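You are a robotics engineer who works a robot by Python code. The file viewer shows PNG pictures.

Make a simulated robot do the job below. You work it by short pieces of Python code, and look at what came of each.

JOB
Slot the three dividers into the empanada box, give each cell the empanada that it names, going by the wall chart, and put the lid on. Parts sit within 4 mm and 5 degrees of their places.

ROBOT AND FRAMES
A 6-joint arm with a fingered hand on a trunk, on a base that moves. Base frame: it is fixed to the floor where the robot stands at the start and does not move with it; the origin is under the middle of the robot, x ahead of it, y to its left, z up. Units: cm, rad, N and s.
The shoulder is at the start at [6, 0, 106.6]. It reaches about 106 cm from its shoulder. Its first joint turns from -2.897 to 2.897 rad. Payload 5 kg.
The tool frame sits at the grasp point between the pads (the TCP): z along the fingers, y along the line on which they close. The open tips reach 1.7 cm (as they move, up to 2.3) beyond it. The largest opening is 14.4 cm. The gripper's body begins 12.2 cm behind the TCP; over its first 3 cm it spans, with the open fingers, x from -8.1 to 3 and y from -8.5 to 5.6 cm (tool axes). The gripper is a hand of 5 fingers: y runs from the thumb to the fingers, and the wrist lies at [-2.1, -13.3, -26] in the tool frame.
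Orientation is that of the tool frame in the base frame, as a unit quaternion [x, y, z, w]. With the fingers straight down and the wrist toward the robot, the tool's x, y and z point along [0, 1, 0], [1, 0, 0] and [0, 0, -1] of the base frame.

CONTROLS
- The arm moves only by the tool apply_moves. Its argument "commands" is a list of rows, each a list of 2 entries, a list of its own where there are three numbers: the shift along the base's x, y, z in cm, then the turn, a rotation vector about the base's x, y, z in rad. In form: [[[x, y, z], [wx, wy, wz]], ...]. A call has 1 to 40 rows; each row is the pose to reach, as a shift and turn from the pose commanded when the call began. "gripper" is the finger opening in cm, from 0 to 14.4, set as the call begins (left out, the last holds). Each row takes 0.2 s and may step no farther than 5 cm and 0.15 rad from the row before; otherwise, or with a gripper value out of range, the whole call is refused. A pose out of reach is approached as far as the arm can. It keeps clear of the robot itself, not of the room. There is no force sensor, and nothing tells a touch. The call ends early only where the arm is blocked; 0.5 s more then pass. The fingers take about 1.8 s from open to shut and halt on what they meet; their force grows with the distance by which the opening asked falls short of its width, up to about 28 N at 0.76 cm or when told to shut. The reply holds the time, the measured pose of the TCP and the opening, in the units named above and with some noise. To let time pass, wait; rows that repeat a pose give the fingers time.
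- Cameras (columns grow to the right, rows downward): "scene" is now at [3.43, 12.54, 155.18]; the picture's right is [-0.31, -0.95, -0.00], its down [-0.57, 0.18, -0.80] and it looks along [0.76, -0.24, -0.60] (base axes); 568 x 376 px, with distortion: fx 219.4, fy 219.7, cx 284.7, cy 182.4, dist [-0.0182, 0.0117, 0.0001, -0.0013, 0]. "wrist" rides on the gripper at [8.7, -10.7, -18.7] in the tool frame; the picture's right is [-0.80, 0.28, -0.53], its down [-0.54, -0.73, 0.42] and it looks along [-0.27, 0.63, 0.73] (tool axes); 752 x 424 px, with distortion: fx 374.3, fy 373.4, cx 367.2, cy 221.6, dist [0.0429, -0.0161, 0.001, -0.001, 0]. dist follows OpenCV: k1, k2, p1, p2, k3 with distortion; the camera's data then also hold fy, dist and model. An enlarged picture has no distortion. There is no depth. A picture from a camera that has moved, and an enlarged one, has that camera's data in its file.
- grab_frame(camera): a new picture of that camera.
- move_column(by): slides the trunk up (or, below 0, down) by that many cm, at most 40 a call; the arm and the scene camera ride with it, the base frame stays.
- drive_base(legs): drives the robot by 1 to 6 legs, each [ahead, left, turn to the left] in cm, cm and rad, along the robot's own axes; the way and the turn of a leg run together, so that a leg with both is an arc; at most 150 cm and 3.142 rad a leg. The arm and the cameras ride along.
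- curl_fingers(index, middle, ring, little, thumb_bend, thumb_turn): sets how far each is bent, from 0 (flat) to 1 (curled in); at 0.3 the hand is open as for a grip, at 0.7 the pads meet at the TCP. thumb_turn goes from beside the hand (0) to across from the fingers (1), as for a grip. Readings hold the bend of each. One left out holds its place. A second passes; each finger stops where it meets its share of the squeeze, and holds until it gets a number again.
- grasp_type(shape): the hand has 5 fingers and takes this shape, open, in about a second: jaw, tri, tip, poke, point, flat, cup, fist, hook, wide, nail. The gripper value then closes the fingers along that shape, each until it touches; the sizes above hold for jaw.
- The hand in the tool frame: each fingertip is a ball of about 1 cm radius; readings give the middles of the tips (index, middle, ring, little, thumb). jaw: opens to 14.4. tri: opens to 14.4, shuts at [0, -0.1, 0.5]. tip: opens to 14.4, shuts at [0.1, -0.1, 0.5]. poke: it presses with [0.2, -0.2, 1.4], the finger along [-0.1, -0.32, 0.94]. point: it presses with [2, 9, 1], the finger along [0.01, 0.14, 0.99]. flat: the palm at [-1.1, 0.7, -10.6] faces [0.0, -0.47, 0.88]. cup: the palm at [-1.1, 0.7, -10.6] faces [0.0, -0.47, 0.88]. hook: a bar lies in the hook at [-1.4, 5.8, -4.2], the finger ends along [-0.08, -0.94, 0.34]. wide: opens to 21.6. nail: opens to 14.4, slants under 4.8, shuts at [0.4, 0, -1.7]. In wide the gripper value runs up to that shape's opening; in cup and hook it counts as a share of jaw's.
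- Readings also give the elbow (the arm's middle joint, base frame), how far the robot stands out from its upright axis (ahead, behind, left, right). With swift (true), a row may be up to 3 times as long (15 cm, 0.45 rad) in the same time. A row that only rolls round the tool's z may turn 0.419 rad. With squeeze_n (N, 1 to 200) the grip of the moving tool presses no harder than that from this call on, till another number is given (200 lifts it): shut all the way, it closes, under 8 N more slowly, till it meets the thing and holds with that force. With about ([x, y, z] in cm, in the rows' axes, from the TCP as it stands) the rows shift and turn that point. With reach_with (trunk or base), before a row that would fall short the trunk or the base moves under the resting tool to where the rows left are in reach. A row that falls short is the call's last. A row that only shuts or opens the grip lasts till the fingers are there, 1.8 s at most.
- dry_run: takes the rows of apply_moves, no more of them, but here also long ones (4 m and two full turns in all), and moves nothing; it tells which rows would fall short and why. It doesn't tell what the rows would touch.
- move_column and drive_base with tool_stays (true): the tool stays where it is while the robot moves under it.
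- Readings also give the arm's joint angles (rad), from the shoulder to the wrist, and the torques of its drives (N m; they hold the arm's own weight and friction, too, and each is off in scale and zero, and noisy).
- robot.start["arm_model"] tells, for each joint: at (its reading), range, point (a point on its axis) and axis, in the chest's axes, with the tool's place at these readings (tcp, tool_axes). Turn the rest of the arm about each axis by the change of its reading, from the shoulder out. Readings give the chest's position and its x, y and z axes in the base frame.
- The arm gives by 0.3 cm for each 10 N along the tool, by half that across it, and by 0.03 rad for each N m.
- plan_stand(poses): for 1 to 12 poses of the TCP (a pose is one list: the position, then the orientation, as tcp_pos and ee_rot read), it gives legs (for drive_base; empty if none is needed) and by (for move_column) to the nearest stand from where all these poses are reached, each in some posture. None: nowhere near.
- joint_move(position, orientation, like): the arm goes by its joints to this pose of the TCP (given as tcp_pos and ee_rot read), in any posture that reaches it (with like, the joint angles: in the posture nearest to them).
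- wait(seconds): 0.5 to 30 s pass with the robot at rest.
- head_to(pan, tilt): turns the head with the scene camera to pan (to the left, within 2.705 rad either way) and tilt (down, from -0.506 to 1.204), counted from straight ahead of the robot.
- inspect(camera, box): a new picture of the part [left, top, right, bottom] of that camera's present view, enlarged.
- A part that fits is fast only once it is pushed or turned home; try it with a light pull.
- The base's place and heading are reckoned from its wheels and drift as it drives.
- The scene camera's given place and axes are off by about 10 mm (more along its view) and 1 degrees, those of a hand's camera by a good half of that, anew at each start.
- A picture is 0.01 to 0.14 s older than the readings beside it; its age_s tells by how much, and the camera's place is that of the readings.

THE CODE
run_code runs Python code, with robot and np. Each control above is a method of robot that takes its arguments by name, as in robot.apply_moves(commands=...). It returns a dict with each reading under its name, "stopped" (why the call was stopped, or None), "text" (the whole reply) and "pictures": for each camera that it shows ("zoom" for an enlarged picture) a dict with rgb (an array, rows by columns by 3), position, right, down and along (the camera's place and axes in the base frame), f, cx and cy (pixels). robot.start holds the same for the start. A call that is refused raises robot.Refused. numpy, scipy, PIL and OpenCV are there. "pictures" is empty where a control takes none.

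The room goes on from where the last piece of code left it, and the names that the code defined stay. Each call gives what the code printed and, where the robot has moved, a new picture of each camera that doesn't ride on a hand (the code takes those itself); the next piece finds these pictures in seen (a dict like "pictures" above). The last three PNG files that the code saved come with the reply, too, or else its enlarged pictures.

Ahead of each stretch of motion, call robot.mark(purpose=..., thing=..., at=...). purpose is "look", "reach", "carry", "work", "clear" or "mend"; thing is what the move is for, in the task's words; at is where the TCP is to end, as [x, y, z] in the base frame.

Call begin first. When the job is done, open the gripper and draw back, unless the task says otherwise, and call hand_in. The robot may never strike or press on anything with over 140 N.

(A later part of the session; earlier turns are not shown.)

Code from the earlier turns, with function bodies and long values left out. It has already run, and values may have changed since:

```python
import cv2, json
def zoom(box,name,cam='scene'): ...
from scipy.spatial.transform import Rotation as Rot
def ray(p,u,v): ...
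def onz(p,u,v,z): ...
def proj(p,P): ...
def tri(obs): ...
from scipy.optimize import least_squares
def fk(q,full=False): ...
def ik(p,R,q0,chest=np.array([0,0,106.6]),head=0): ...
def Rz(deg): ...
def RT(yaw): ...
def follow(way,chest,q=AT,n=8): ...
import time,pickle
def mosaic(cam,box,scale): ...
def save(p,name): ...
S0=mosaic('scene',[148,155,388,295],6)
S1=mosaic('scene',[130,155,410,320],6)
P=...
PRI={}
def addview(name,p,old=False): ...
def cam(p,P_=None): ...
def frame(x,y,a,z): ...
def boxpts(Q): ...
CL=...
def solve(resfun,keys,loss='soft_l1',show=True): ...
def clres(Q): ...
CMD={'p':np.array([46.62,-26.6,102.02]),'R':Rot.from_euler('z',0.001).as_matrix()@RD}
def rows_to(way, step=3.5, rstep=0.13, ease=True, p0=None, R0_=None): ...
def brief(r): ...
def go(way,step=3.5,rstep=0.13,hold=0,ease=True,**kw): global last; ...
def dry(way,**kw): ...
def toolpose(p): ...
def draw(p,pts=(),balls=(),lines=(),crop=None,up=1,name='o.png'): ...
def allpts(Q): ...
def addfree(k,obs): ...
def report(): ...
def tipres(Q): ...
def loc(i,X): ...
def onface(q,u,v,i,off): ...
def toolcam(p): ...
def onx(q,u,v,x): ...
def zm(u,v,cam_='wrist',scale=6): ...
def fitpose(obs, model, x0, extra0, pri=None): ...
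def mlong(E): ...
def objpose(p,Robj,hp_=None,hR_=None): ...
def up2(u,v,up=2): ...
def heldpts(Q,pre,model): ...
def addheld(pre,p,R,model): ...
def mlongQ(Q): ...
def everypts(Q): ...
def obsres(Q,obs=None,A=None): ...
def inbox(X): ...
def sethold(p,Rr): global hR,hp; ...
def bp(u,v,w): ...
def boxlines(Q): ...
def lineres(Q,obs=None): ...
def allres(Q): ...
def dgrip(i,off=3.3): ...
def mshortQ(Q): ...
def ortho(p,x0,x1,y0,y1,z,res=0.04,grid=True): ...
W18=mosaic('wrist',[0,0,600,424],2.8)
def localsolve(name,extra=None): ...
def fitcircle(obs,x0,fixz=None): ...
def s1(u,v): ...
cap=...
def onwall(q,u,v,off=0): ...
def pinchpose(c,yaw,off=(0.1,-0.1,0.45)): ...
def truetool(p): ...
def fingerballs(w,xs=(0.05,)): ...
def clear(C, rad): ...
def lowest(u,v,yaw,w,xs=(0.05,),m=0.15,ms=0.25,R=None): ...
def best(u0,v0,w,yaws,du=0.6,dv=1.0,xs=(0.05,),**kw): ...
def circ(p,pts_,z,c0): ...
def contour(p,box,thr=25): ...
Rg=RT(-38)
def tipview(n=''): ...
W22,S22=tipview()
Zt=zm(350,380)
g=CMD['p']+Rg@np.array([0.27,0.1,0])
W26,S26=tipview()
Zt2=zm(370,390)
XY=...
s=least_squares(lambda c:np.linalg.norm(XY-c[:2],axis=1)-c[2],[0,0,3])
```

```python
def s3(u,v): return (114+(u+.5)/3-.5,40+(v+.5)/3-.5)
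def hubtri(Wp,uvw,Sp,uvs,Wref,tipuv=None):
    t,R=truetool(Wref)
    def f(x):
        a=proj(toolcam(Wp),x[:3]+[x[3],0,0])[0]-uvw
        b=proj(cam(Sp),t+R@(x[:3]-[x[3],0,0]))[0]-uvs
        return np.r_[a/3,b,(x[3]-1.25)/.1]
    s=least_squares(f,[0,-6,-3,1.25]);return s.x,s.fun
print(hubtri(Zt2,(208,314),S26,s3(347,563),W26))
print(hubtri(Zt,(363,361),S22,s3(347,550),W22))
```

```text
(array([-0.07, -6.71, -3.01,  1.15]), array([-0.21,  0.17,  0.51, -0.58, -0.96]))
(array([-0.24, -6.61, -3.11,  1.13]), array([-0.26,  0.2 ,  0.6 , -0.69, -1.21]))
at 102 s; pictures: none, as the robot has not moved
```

```python
from scipy.optimize import differential_evolution
def chain(pts,rads,n=8):
    B=[];r_=[]
    for i in range(len(pts)-1):
        for a in np.linspace(0,1,n): B.append(np.array(pts[i])*(1-a)+np.array(pts[i+1])*a);r_.append(rads[i]*(1-a)+rads[i+1]*a)
    return np.array(B),np.array(r_)
def nailballs(w):
    s=(w-5.0)/0.6
    L=lambda a,b:np.array(a)*(1-s)+np.array(b)*s
    B1,r1=chain([L([0.05,-3.6,-1.5],[0,-3.9,-.85]),L([0,-6.7,-3.0],[0,-6.6,-2.9]),[0,-6.9,-7.3]],[1.12,1.3,1.3])
    B2,r2=chain([L([0.15,3.5,-1.5],[0.1,3.8,-.75]),L([.1,5.35,-2.95],[.1,5.6,-2.45]),L([.1,7.75,-5.5],[.1,7.95,-5.05])],[1.05,1.2,1.2])
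    return np.vstack([B1,B2]),np.r_[r1,r2]
def ring(c,R,z,n=16,r=0.3): 
    th=np.linspace(0,2*np.pi,n,endpoint=False);return np.stack([c[0]+(R-r)*np.cos(th),c[1]+(R-r)*np.sin(th),np.full(n,z)],1),np.full(n,r)
def plan(cell,hand,objb,com,yawr,rollmax=20,m=0.15,ms=0.25,mo=0.3,seed=0):
    B=np.vstack([h[0] for h in hand]);rad=np.concatenate([h[1] for h in hand]);OB,orad=objb;com=np.array(com)
    marg=np.array([m]*5+[ms]*2)
    def pose(x):
        R=RT(x[3])@Rot.from_euler('x',x[4],degrees=True).as_matrix();return np.array(x[:3])-R@com,R
    def cost(x):
        p,R=pose(x);c=clear(B@R.T+p,rad)-marg
        O=OB@R.T+p;O2=O.copy();O2[:,2]=2.0;co=clear(O2,orad)-mo
        return x[2]+0.004*abs(x[4])+20*(np.maximum(-c,0).sum()+np.maximum(-co,0).sum()+max(0,0.1-(O[:,2]-orad).min()))
    s=differential_evolution(cost,[(cell[0]-2,cell[0]+2),(cell[1]-2.8,cell[1]+2.8),(1,7),yawr,(-rollmax,rollmax+1e-3)],seed=seed,tol=1e-3,maxiter=150,popsize=12,polish=False)
    p,R=pose(s.x);print('com u,v,z, yaw, roll',s.x,'cost %.2f'%s.fun,'tcp',p,'clear',clear(B@R.T+p,rad),'obj low %.2f'%((OB@R.T+p)[:,2]-orad).min());return p,R,s.x
def toworld(p,R):
    return bp(*p),Rot.from_euler('z',P['ba']).as_matrix()@R
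hand=[nailballs(5.0),nailballs(5.6)];ob=ring((.07,-.1),2.95,-0.85)
for rm,yr in((0,(-90,-20)),(20,(-90,-20))): pl=plan((3.94,10.3),hand,ob,(.07,-.1,-1.5),yr,rollmax=rm)
```

```text
com u,v,z, yaw, roll [  3.84  10.14   4.68 -56.12   0.  ] cost 4.68 tcp [ 3.84 10.02  3.18] clear [ 0.15  6.69  0.15 18.05  0.15  0.25  8.44] obj low 3.73
com u,v,z, yaw, roll [  3.78  10.23   4.66 -56.32   0.9 ] cost 4.66 tcp [ 3.76 10.13  3.16] clear [ 0.15  6.68  0.15 18.05  0.15  0.25  8.4 ] obj low 3.67
at 102 s; pictures: none, as the robot has not moved
```

```python
pl=plan((3.94,10.3),[nailballs(5.0),nailballs(5.25)],ob,(.07,-.1,-1.5),(-90,-20),rollmax=0,m=0.1,ms=0.2)
pt,Rt=toworld(pl[0],pl[1]);print(pt)
p=CMD['p'].copy()
way=[(p+[0,0,2.2],Rg,1.1),(p+[-1.5,-2,3.8],RT(-40),2),(pt+[0.8,1.5,2.2],Rt,2.8),(pt+[0,0,1.3],Rt,1.5)]
r=go(way)
W27=mosaic('wrist',[100,60,600,424],3.2);addview('W27',W27)
draw(W27,pts=list(allpts(P).values()),lines=[np.linspace(*l,2) for k,l in boxlines(P).items() if k in('Fi','Li')]);
```

```text
com u,v,z, yaw, roll [  3.89   9.94   4.26 -55.47   0.  ] cost 4.26 tcp [3.88 9.82 2.76] clear [ 0.1   6.57  0.1  17.97  0.1   0.2   8.33] obj low 3.31
[69.01 -0.56 89.27]
t 104.9 stop None tcp [68.97, -0.55, 90.51] cmd [69.01 -0.56 90.57] rot err [-0.001, 0.002, 0.002] w 4.98 
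  q [-0.188, 0.045, 0.0, 2.0, -1.026, 1.052, 1.204] tau [0.34, -20.62, 1.24, -17.26, -1.62, -0.71, 0.23] chest [9.82, 0.14, 96.61] 
  tips [[0.26, 3.44, -1.38], [-1.26, -0.34, -8.39], [-3.69, -0.68, -9.3], [-5.16, -0.8, -10.0], [0.07, -3.5, -1.58]] bend [0.65, 1.0, 1.0, 1.0, 0.47, 1.0]
at 105 s; pictures: scene, o.png
```

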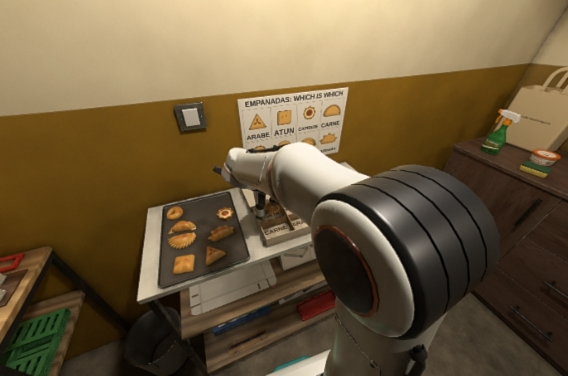

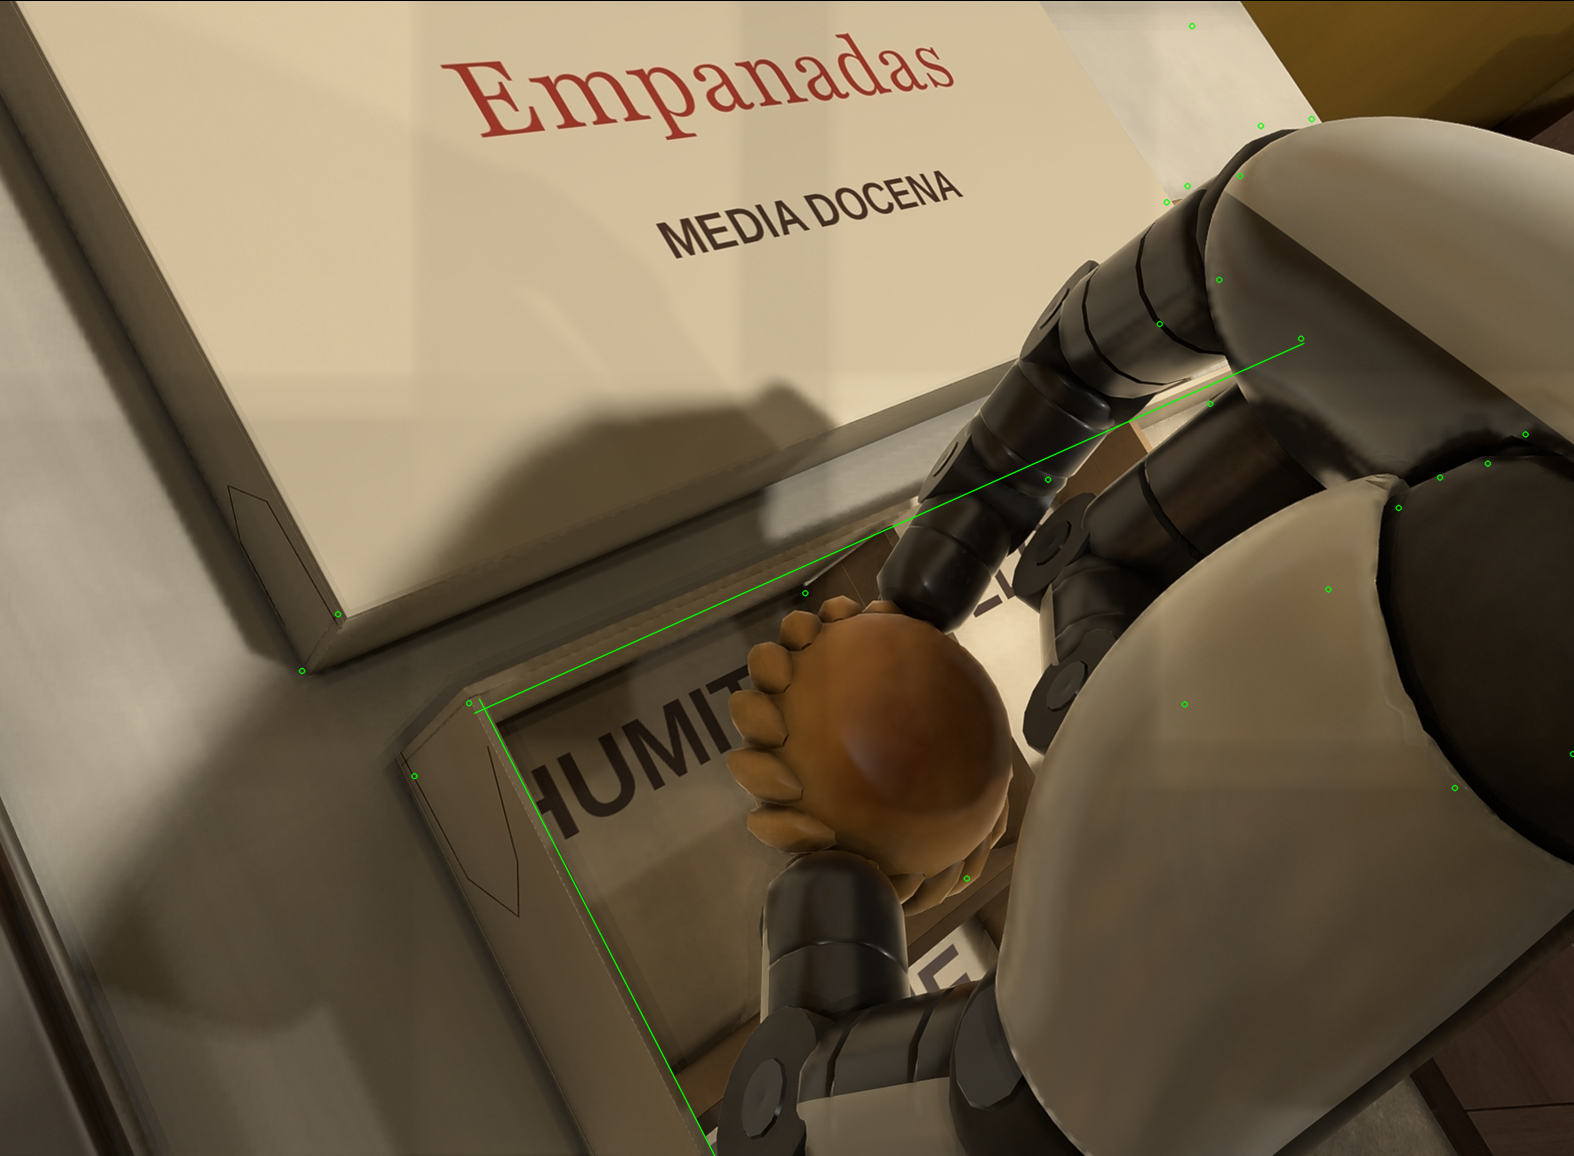

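```python
S27=mosaic('scene',[240,175,335,255],6);addview('S27',S27)
draw(S27,pts=list(allpts(P).values()),up=2,crop=(0,100,400,480));
Zq=zm(240,275);Zq['name']='W27';draw(dict(Zq,rgb=cv2.convertScaleAbs(Zq['rgb'],alpha=2)),pts=list(allpts(P).values()),up=2,name='a.png');
```

```text
at 105 s; pictures: o.png, a.png
```

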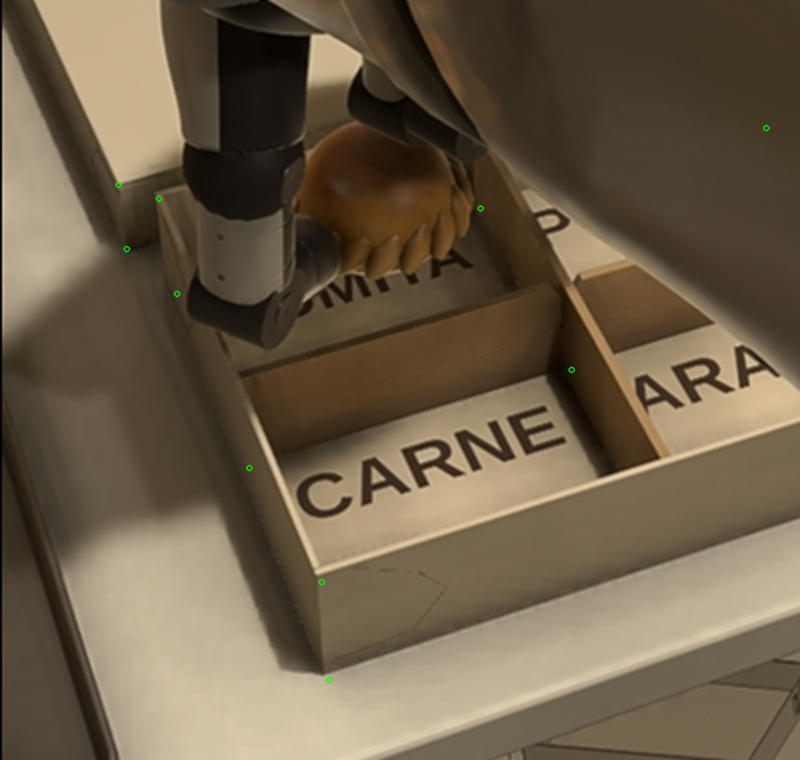

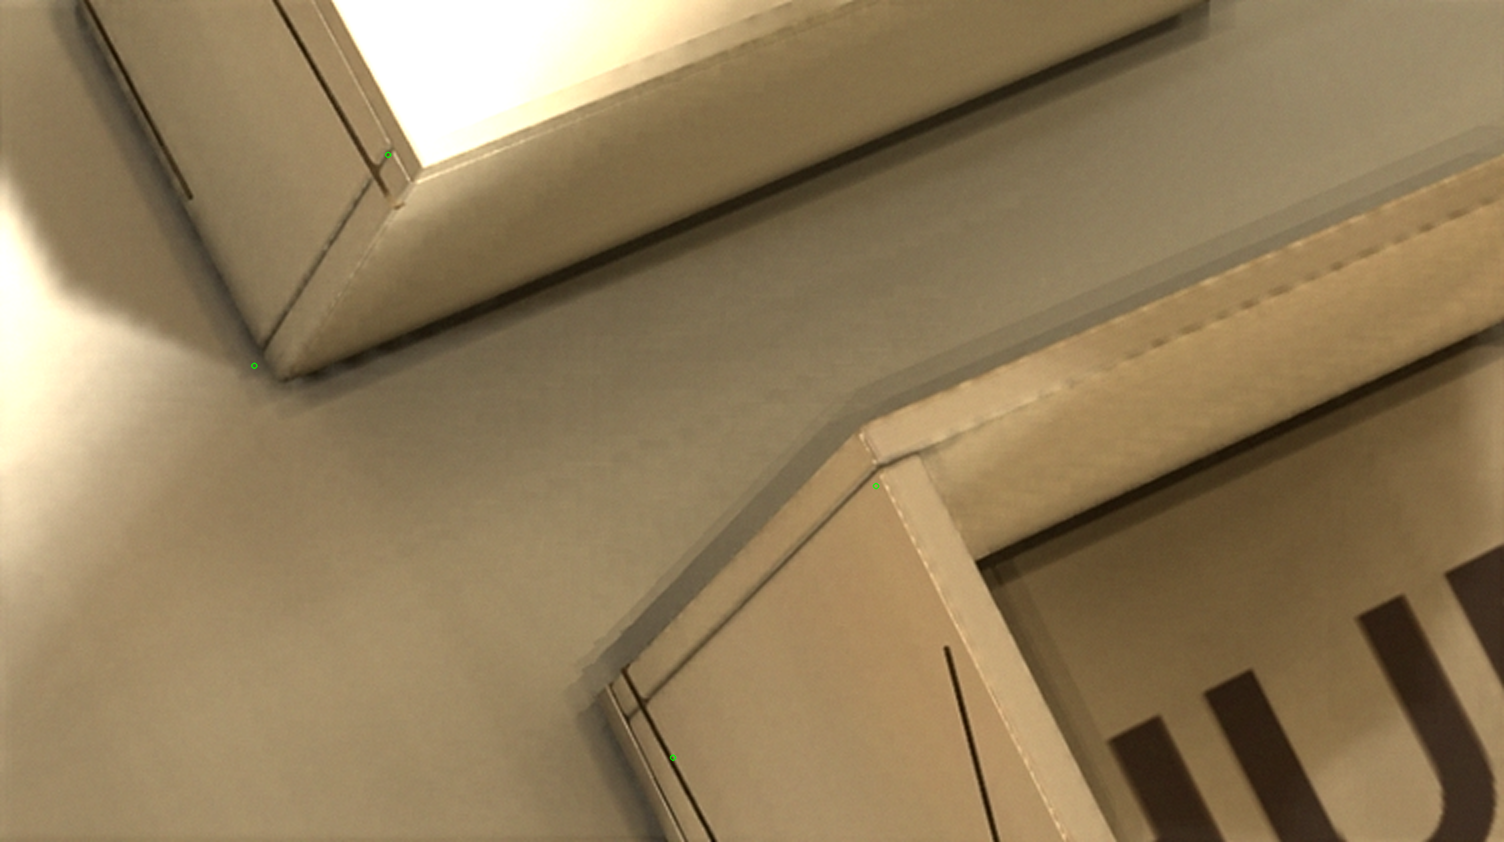

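```python
P0=dict(P)
def fitbox(pobs,lobs,views,lidobs=()):
    keys=['bx','by','ba']+[n+'_%d'%i for n in views for i in range(6)]
    def f(Q):
        A=allpts(Q);r=[obsres(Q,list(pobs)+list(lidobs),A)]
        if lobs:r.append(lineres(Q,lobs))
        return np.concatenate(r)
    solve(f,keys);print(f(P).round(1))
def cu(u,v,x0=0,y0=0,up=2): return (x0+(u+.5)/up-.5,y0+(v+.5)/up-.5)
fitbox([(S27,'NL',cu(316,573,0,100),.7),(S27,'NLb',cu(324,673,0,100),.7),(S27,'FL',cu(156,194,0,100),.7),(Zq,'FL',cu(861,431),1.5)],
 [(S27,'No',cu(800,423,0,100),.7),(Zq,'Fo',cu(1503,157),1.5),(Zq,'Fi',cu(1503,197),1.5),(Zq,'Li',cu(1117,841),1.5),(W27,'Fi',(1185,386),2),(W27,'Li',(718,1140),2)],['S27','W27'],
 [(S27,'lNL',cu(118,185,0,100),.7),(S27,'lNLb',cu(127,247,0,100),.7),(Zq,'lNL',cu(418,177),1.5),(Zq,'lNLb',cu(283,380),1.5)])
t,R=truetool(W27);off=t-CMD['p'];print(off)
pt,Rt=toworld(pl[0],pl[1]);print(pt)
```

```text
rms 1.0589750736020178 bx 66.324±0.030; by -10.616±0.017; ba 0.085±0.002
[ 0.4  0.7 -0.1 -1.  -0.5 -0.9  0.2  0.2  0.6  0.7  0.   2.4 -0.2 -1.6 -0.5  0.4 -2.1  0.   0.3 -0.6  0.3  3.4]
[ 0.1  -0.16 -0.12]
[69.37 -0.51 89.27]
at 105 s; pictures: none, as the robot has not moved
```

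```python
g=pt-off
r=go([(g,Rt,0.6)],ease=False)
tau_a=r['joint torques']
robot.mark(purpose='clear',thing='humita empanada',at=(g+[0,0,3.5]).tolist())
r=go([(g+[0,0,0.1],Rt,0.1),(g+[0,0,0.8],Rt,0.35),(g+[0,0,3.5],Rt,1.4)],gripper=5.7,ease=False)
W28=mosaic('wrist',[100,60,600,424],3.2);addview('W28',W28)
draw(W28,lines=[np.linspace(*l,2) for k,l in boxlines(P).items() if k in('Fi','Li')]);
```

```text
t 106.0 stop None tcp [69.06, -0.46, 89.4] cmd [69.26 -0.35 89.39] rot err [-0.003, 0.003, 0.002] w 4.98 
  q [-0.192, 0.065, 0.0, 2.007, -1.033, 1.033, 1.236] tau [0.89, -20.75, 1.15, -16.69, -1.74, -0.84, 0.27] chest [9.82, 0.14, 96.61] 
  tips [[0.26, 3.44, -1.38], [-1.26, -0.34, -8.39], [-3.69, -0.68, -9.3], [-5.16, -0.8, -10.0], [0.07, -3.5, -1.58]] bend [0.65, 1.0, 1.0, 1.0, 0.47, 1.0]
t 107.4 stop None tcp [69.21, -0.26, 92.81] cmd [69.26 -0.35 92.89] rot err [-0.001, 0.002, 0.002] w 5.69 
  q [-0.195, 0.033, 0.0, 1.953, -1.014, 1.11, 1.145] tau [-0.18, -19.3, 1.56, -17.18, -1.61, -0.83, 0.21] chest [9.82, 0.14, 96.61] 
  tips [[-0.01, 3.81, -0.79], [-1.34, -0.5, -6.72], [-3.53, -1.02, -8.1], [-5.19, -1.23, -8.94], [0.11, -3.86, -0.93]] bend [0.6, 0.93, 0.96, 0.97, 0.48, 1.0]
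at 107 s; pictures: scene, o.png
```

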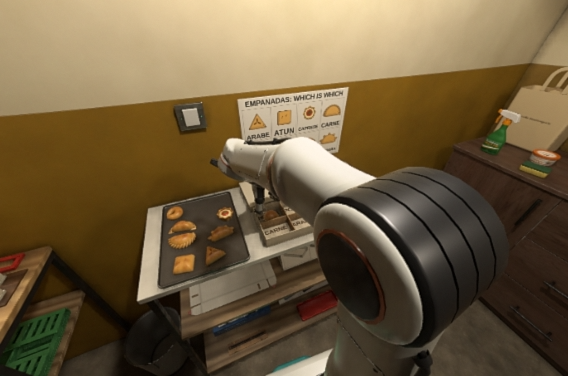

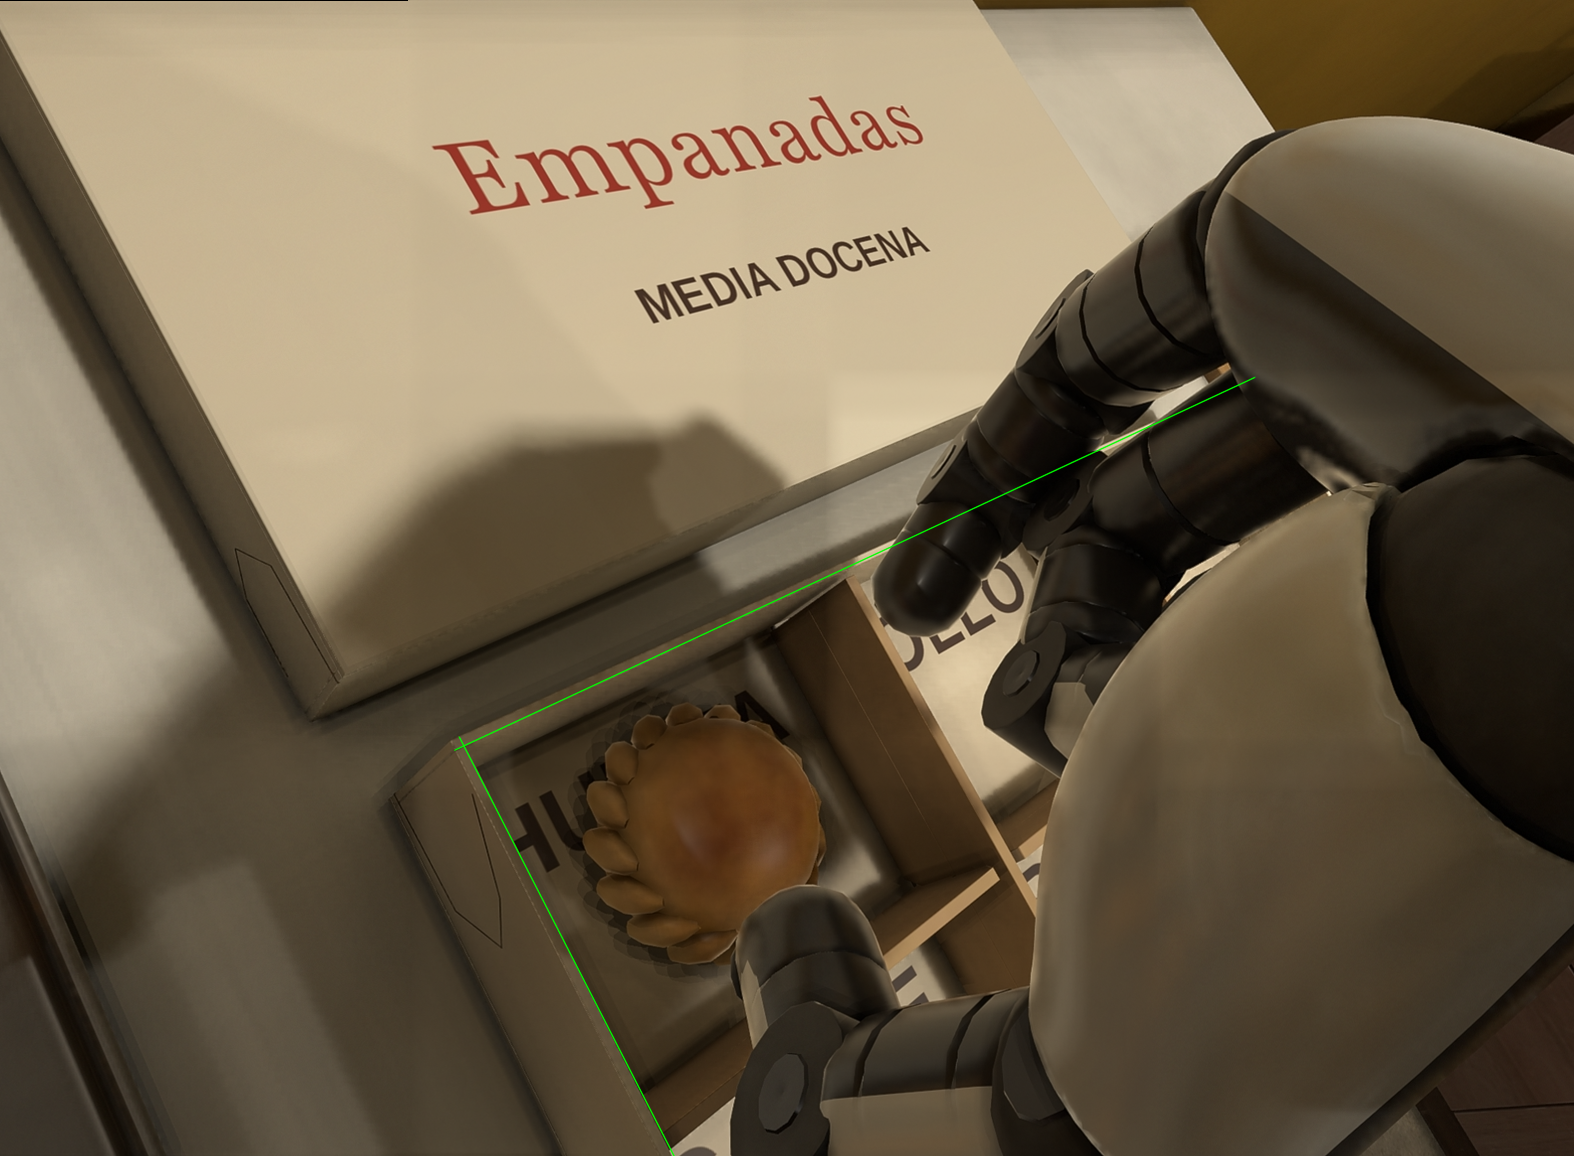

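```python
g,Rg=pinchpose([74.73,15.5,88.3],20,off=(0.06,-0.05,0.52))
robot.mark(purpose='reach',thing='caprese empanada',at=g.tolist())
p=CMD['p'].copy()
way=[(p+[0.5,2,1.8],RT(-42)),(g+[-0.3,-1,5.6],RT(16)),(g+[0,0,4.6],Rg,2)]
dry(way)
r=go(way)
r=robot.grasp_type(shape='tip');last=r;brief(r)
W29=mosaic('wrist',[0,0,600,424],2.8);addview('W29',W29)
draw(W29,pts=list(allpts(P).values())+[[74.73+2.87*np.cos(a),15.48+2.87*np.sin(a),89.0] for a in np.radians(np.arange(-2.5,357,45))]);
```

```text
every row is in reach
fingertips at the last pose, as now bent (base frame): [[78.4, 16.8, 94.2], [74.8, 14.1, 100.1], [75.1, 11.9, 101.5], [75.5, 10.2, 102.3], [71.1, 14.3, 94.3]]
t 110.2 stop None tcp [74.7, 15.51, 93.35] cmd [74.8  15.46 93.42] rot err [-0.005, 0.003, 0.004] w 5.69 
  q [-0.187, 0.131, 0.0, 1.822, 0.012, 0.649, -0.452] tau [0.78, -23.48, 1.3, -17.86, 0.75, -1.9, 0.18] chest [9.84, 0.16, 96.61] 
  tips [[-0.01, 3.81, -0.79], [-1.18, -0.51, -6.78], [-3.48, -0.95, -7.92], [-5.08, -1.21, -8.77], [0.11, -3.86, -0.93]] bend [0.6, 0.93, 0.95, 0.96, 0.48, 1.0]
t 111.1 stop None tcp [74.69, 15.51, 93.34] cmd [74.8  15.46 93.42] rot err [-0.004, 0.001, -0.001] w 13.4 
  q [-0.185, 0.131, 0.0, 1.822, 0.014, 0.649, -0.452] tau [0.52, -24.2, 1.45, -18.31, 0.71, -1.72, 0.15] chest [9.84, 0.16, 96.61] 
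  tips [[0.03, 7.49, 0.58], [-1.18, -0.51, -6.78], [-3.48, -0.95, -7.92], [-5.08, -1.21, -8.77], [0.04, -8.12, 0.29]] bend [0.32, 0.93, 0.95, 0.96, 0.34, 0.97]
at 111 s; pictures: scene, o.png
```

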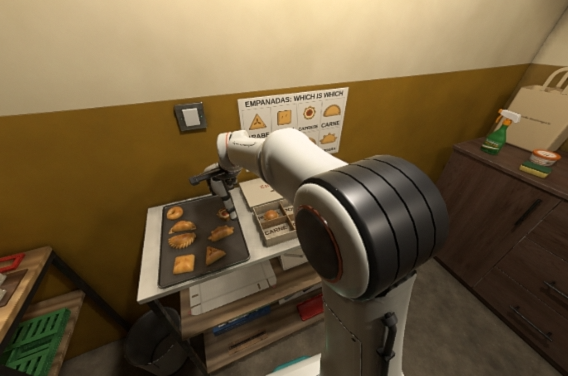

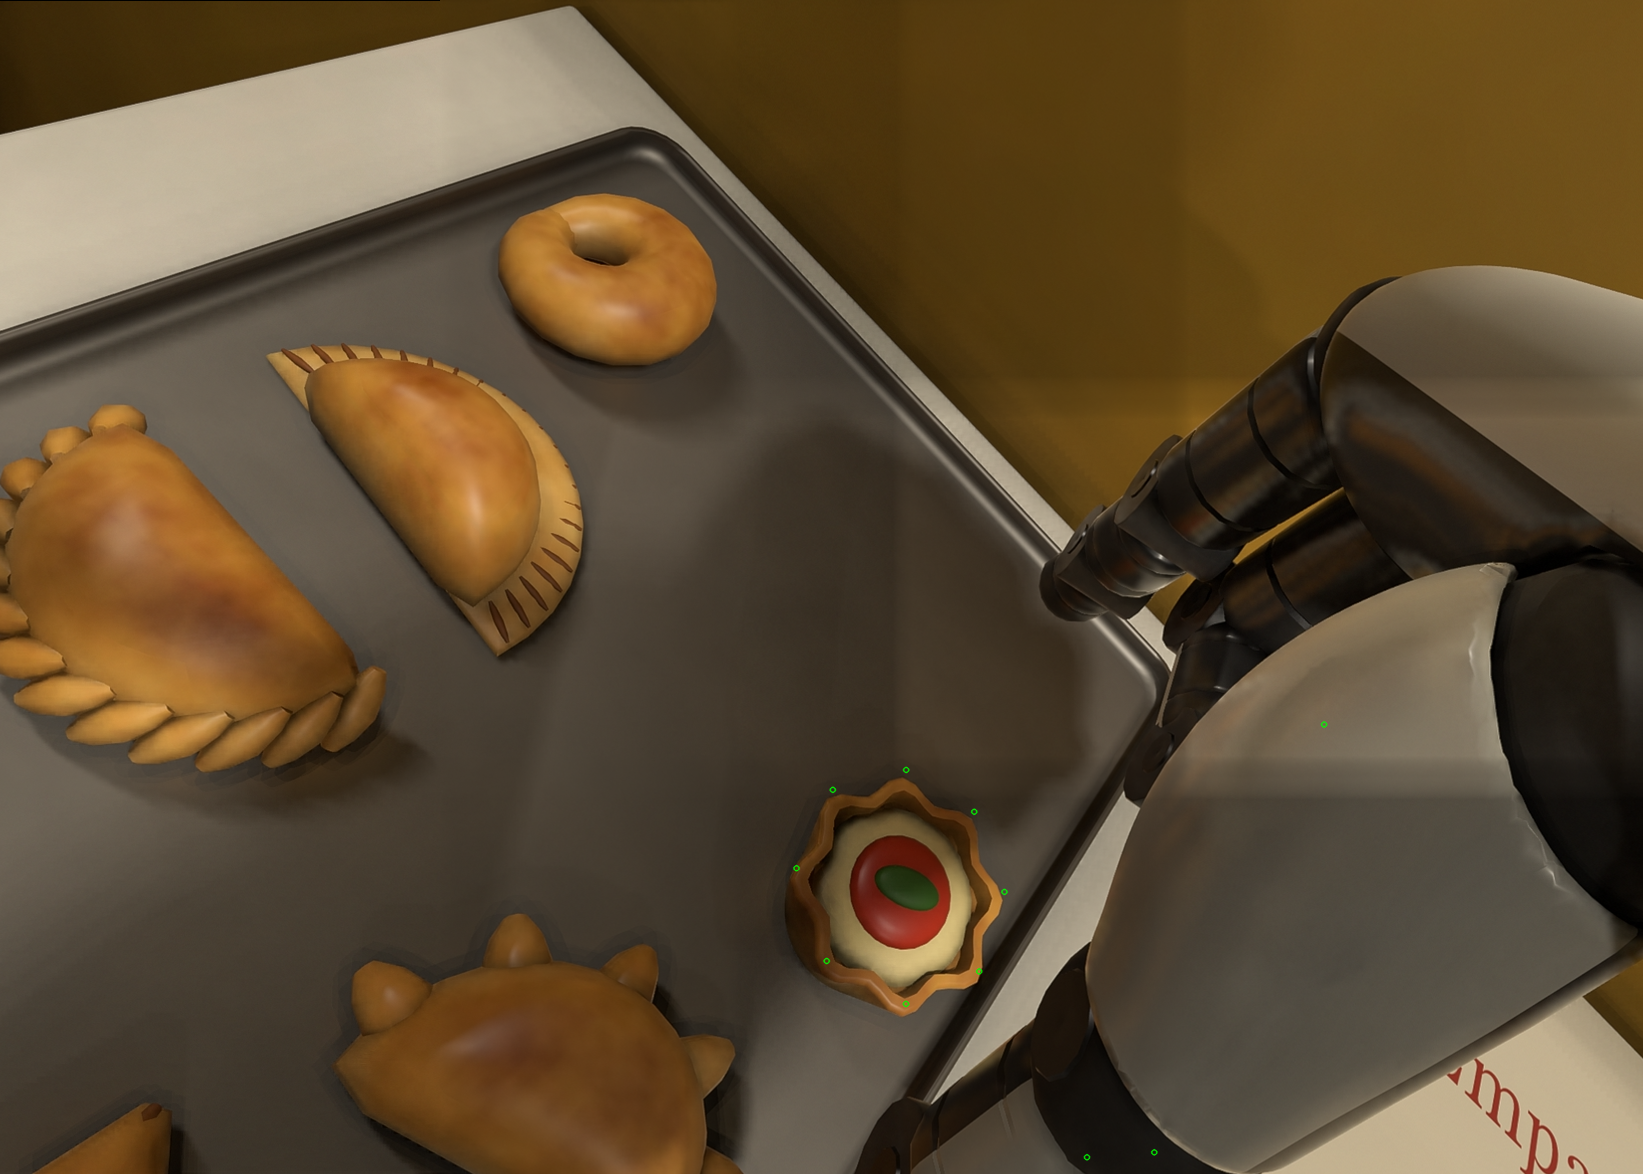

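```python
TP={}
lob18=[(783,1108),(862,1092),(906,1010),(895,930),(835,883),(760,888),(701,962),(712,1050)] #133,177,-134,-92,-49,-5,44,86
lob29=[(821,968),(903,1015),(977,981),(1002,902),(971,818),(902,778),(829,798),(790,876)]  #133? order by angle below
for uv in lob29:
    d=onz(cam(W29),*uv,88.9)[:2]-[74.55,15.4];print(np.degrees(np.arctan2(d[1],d[0])).round(0),end=' ')
lobS=[s1(*uv) for uv in [(843,331),(880,262),(965,226),(1050,232),(1092,288),(1060,358),(975,395),(885,385)]]
for uv in lobS:
    d=onz(cam(S1),*uv,89)[:2]-cap[:2];print(np.degrees(np.arctan2(d[1],d[0])).round(0),end=' ')
print()
ties={'pR':[(W29,(499,656)),(S1,s1(515,562))],'pL':[(W29,(267,355)),(S1,s1(83,635))],'pbR':[(W29,(474,604)),(S1,s1(450,557))],
'tFL':[(W29,(572,6)),(S1,(109,324)),(S0,(71,334))],'leaf':[(W29,(906,888)),(W18,(812,987)),(S1,s1(965,300))],
'cend':[(W29,(378,668)),(S1,s1(464,613))],'vs1':[(W29,(368,963)),(S1,s1(700,708))],'tri':[(W29,(153,1111)),(S1,s1(703,833))]}
for k,o in ties.items(): print(k,*tri([(cam(p),*uv) for p,uv in o]))
print(truetool(W29)[0]-CMD['p'],fk(last['joint angles'])[0]+[9.8,0.1,96.62])
```

```text
177.0 -137.0 -92.0 -49.0 -3.0 42.0 87.0 132.0 88.0 42.0 -2.0 -45.0 -94.0 -142.0 177.0 133.0 
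pR [71.67 25.99 87.02] [0.09, 0.09]
pL [72.35 35.05 86.91] [0.08, 0.08]
pbR [71.92 27.29 87.34] [0.1, 0.1]
tFL [89.3  44.52 86.  ] [0.12, 0.03, 0.14]
leaf [74.66 15.48 89.21] [0.19, 0.09, 0.14]
cend [69.   26.69 88.52] [0.05, 0.05]
vs1 [65.51 22.03 87.81] [0.08, 0.08]
tri [61.86 22.1  88.19] [0.03, 0.03]
[-0.11 -0.02  0.05] [74.74 15.41 93.47]
at 111 s; pictures: none, as the robot has not moved
```

```python
BOXNOW={k:P[k] for k in('bx','by','ba')}
P.update({k:P0[k] for k in('bx','by','ba')})
ang18={133:0,177:1,-134:2,-92:3,-49:4,-5:5,44:6,86:7}
L18=dict(zip([133,177,-134,-92,-49,-5,44,86],lob18));L29=dict(zip([177,-134,-92,-49,-5,44,86,133],lob29));LS=dict(zip([86,44,-5,-49,-92,-134,177,133],lobS))
for i,a in enumerate(L18): addfree('lob%d'%i,dict(W18=L18[a],W29=L29[a],S1=LS[a]))
for k,o in ties.items(): addfree(k,{p['name']:uv for p,uv in o})
PRI['tFLz']=(-.1,.12)
use=set(CL)
keys=[k for k in P if k!='dt' and not('_' in k and k.split('_')[0] not in use and k.split('_')[0] not in('W7','W8','W11','W15'))]
t0=time.time();s=solve(allres,keys);report();print(time.time()-t0)
P0=dict(P)
```

```text
lob0 [72.72 17.54 88.94] [0.09, 0.13, 0.08]
lob1 [71.8  15.6  88.94] [0.07, 0.12, 0.08]
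lob2 [72.61 13.47 88.83] [0.18, 0.18, 0.22]
lob3 [74.54 12.56 88.97] [0.12, 0.15, 0.15]
lob4 [76.54 13.35 89.08] [0.08, 0.19, 0.13]
lob5 [77.51 15.31 89.02] [0.08, 0.11, 0.08]
lob6 [76.76 17.41 88.98] [0.09, 0.16, 0.13]
lob7 [74.83 18.3  88.91] [0.09, 0.14, 0.13]
pR [71.67 25.99 87.02] [0.09, 0.09]
pL [72.35 35.05 86.91] [0.08, 0.08]
pbR [71.92 27.29 87.34] [0.1, 0.1]
tFL [89.3  44.52 86.  ] [0.12, 0.03, 0.14]
leaf [74.66 15.48 89.21] [0.19, 0.09, 0.14]
cend [69.   26.69 88.52] [0.05, 0.05]
vs1 [65.51 22.03 87.81] [0.08, 0.08]
tri [61.86 22.1  88.19] [0.03, 0.03]
rms 0.931084716702521 zt 86.486±0.109; bx 65.932±0.035; by -10.750±0.039; ba 0.086±0.001; bL 15.455±0.018; bW 7.756±0.011; bH 4.067±0.022; bt 0.180±0.005; bf 0.110±0.022; bd 5.133±0.009; lx 84.504±0.039; ly -8.579±0.046; la 0.111±0.001; lL 15.827±0.019; lW 8.107±0.015; lH 2.799±0.026; d0x 76.894±0.054; d0y -40.831±0.053; d0a 0.090±0.002; d1x 76.088±0.047; d1y -31.855±0.049; d1a 0.092±0.002; d2x 76.427±0.049; d2y -36.345±0.052; d2a 0.089±0.003; dL 15.176±0.022; dS 7.439±0.012; dH 3.577±0.011; dz 0.688±0.036; ox -0.107±0.094; oy 0.049±0.106; oa 0.000±0.001; w0 -0.094±0.059; w1 0.262±0.057; w2 0.372±0.094; w3 0.004±0.001; w4 0.001±0.001; w5 0.001±0.001; s0 0.772±0.125; s1 -0.513±0.126; s2 -0.024±0.121; s3 0.007±0.001; s4 -0.005±0.002; s5 -0.005±0.001; chartx 96.239±0.082; charty -41.485±0.078; chartz 6.967±0.071; tFRx 96.892±0.084; tFRy -47.354±0.086; tFRz -0.126±0.064; rackFLx 82.924±0.113; rackFLy -29.266±0.067; rackFLz 0.502±0.101; dm 1.819±0.010; ds 5.131±0.019; h7x 66.171±0.040; h7y -10.682±0.044; h7z 95.017±0.112; h7a 0.010±0.002; h7b 0.008±0.003; h7c -0.005±0.002; h8x 65.716±0.039; h8y -10.805±0.045; h8z 90.523±0.111; h8a -0.002±0.002; h8b 0.007±0.003; h8c 0.000±0.002; dm2 1.750±0.013; h11x 66.509±0.037; h11y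 -16.032±0.044; h11z 95.090±0.112; h11a 0.022±0.004; h11b 0.001±0.004; h11c 0.003±0.003; h15x 65.389±0.038; h15y -5.775±0.046; h15z 95.332±0.112; h15a 0.005±0.005; h15b -0.003±0.004; h15c 0.013±0.003; lob0x 72.643±0.051; lob0y 17.464±0.053; lob0z 2.530±0.067; lob1x 71.733±0.048; lob1y 15.533±0.051; lob1z 2.531±0.063; lob2x 72.571±0.051; lob2y 13.316±0.055; lob2z 2.347±0.074; lob3x 74.483±0.050; lob3y 12.464±0.054; lob3z 2.527±0.067; lob4x 76.454±0.053; lob4y 13.263±0.056; lob4z 2.587±0.072; lob5x 77.394±0.053; lob5y 15.252±0.055; lob5z 2.629±0.069; lob6x 76.650±0.062; lob6y 17.342±0.057; lob6z 2.495±0.083; lob7x 74.737±0.051; lob7y 18.197±0.053; lob7z 2.473±0.065; pRx 71.824±0.090; pRy 25.902±0.069; pRz 0.278±0.153; pLx 72.359±0.090; pLy 34.902±0.095; pLz 0.368±0.126; pbRx 72.057±0.092; pbRy 27.190±0.074; pbRz 0.616±0.152; tFLx 88.794±0.148; tFLy 44.087±0.120; tFLz -0.204±0.106; leafx 74.578±0.050; leafy 15.368±0.053; leafz 2.719±0.066; cendx 69.117±0.073; cendy 26.607±0.068; cendz 1.839±0.129; vs1x 65.650±0.058; vs1y 21.898±0.055; vs1z 1.077±0.114; trix 61.959±0.054; triy 22.036±0.054; triz 1.549±0.099
S0 [ 0.    0.01 -0.01  0.05  0.08  0.03] FR(-0,-2) d0N(0,-2) d1N(2,-1) d2Nb(-1,3)
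W0 [-0.02 -0.    0.01  0.15  0.01 -0.  ] FL(-3,-1) NLb(1,2) d0Nb(-0,-3)
S1 [ 0.01 -0.04  0.03  0.   -0.03 -0.07] tFR(-2,0) lob2(3,-2) lob6(-1,2) tri(-3,0)
W1 [0.01 0.01 0.11 0.07 0.22 0.06] FR(3,0)
W2 [ 0.06 -0.03 -0.05 -0.32 -0.02 -0.33] FR(-0,-4) NR(2,1) lFR(-0,2) d1N(-0,-2) d1Nb(-3,0) d0Fb(-1,2) d1Fb(-2,3)
W3 [-0.   -0.   -0.02 -0.07  0.12  0.06] d2F(-2,1)
S2 [ 0.02 -0.03 -0.02  0.   -0.01  0.03] FR(-0,-2)
W7 [ 0.06 -0.06  0.01  0.02  0.03  0.16] d1N(-2,1)
S7 [ 0.    0.01 -0.01 -0.    0.01  0.01] FR(-1,-2)
W8 [-0.05  0.05 -0.08 -0.07 -0.06 -0.  ] FLi(-2,-1)
S8 [ 0.    0.   -0.01 -0.01 -0.01 -0.02] 
W11 [0.01 0.14 0.02 0.   0.06 0.03] d1N(3,-1) d1Nb(2,-0)
S11 [-0.01  0.    0.01  0.   -0.02  0.  ] 
W15 [-0.05 -0.04  0.21  0.03 -0.05  0.03] e1(1,2) FL(-4,1) lNR(-0,-2)
S15 [-0.    0.    0.01 -0.    0.01  0.01] 
W18 [ 0.02  0.13 -0.06 -0.13 -0.05 -0.1 ] lNLb(4,0) chart(-2,0) lob6(2,-3)
W19 [-0.04 -0.1  -0.    0.14 -0.07 -0.04] 
Wb [ 0.02  0.01  0.   -0.01  0.02  0.  ] 
W29 [ 0.04 -0.03  0.01  0.1  -0.01 -0.07] lob0(2,1) lob6(-2,-1)
30.496371269226074
at 111 s; pictures: none, as the robot has not moved
```

```python
P.update(bx=P0['bx']+0.347,by=P0['by']+0.06,ba=P0['ba'])
A=allpts(P);cc=np.mean([A['lob%d'%i] for i in range(8)],0);print(cc,np.mean([np.degrees(np.arctan2(*(A['lob%d'%i]-cc)[1::-1]))-a for i,a in enumerate([135,180,-135,-90,-45,0,45,90])]))
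off=truetool(W29)[0]-CMD['p'];print(off)
g,Rg=pinchpose([cc[0],cc[1],88.25],20.5,off=(0.06,-0.05,0.52));g[:2]-=off[:2];print(g)
r=go([(g+[0,0,3.6],Rg,0.25),(g,Rg,1.0)],gripper=6.7,ease=False)
W30,S30=tipview()
```

```text
[74.58 15.35 89.  ] -2.1326321698456137
[-0.05 -0.    0.09]
[74.71 15.32 88.77]
t 114.0 stop None tcp [74.59, 15.39, 88.8] cmd [74.71 15.32 88.77] rot err [0.004, 0.002, 0.002] w 6.67 
  q [-0.178, 0.169, 0.0, 1.895, 0.126, 0.522, -0.508] tau [0.75, -24.06, 1.2, -17.44, 0.8, -1.82, 0.11] chest [9.84, 0.16, 96.61] 
  tips [[0.01, 4.24, 0.6], [-1.18, -0.51, -6.78], [-3.48, -0.95, -7.92], [-5.23, -1.21, -8.8], [-0.07, -4.48, 0.38]] bend [0.51, 0.93, 0.95, 0.96, 0.51, 1.0]
at 114 s; pictures: scene, a.png, o.png
```

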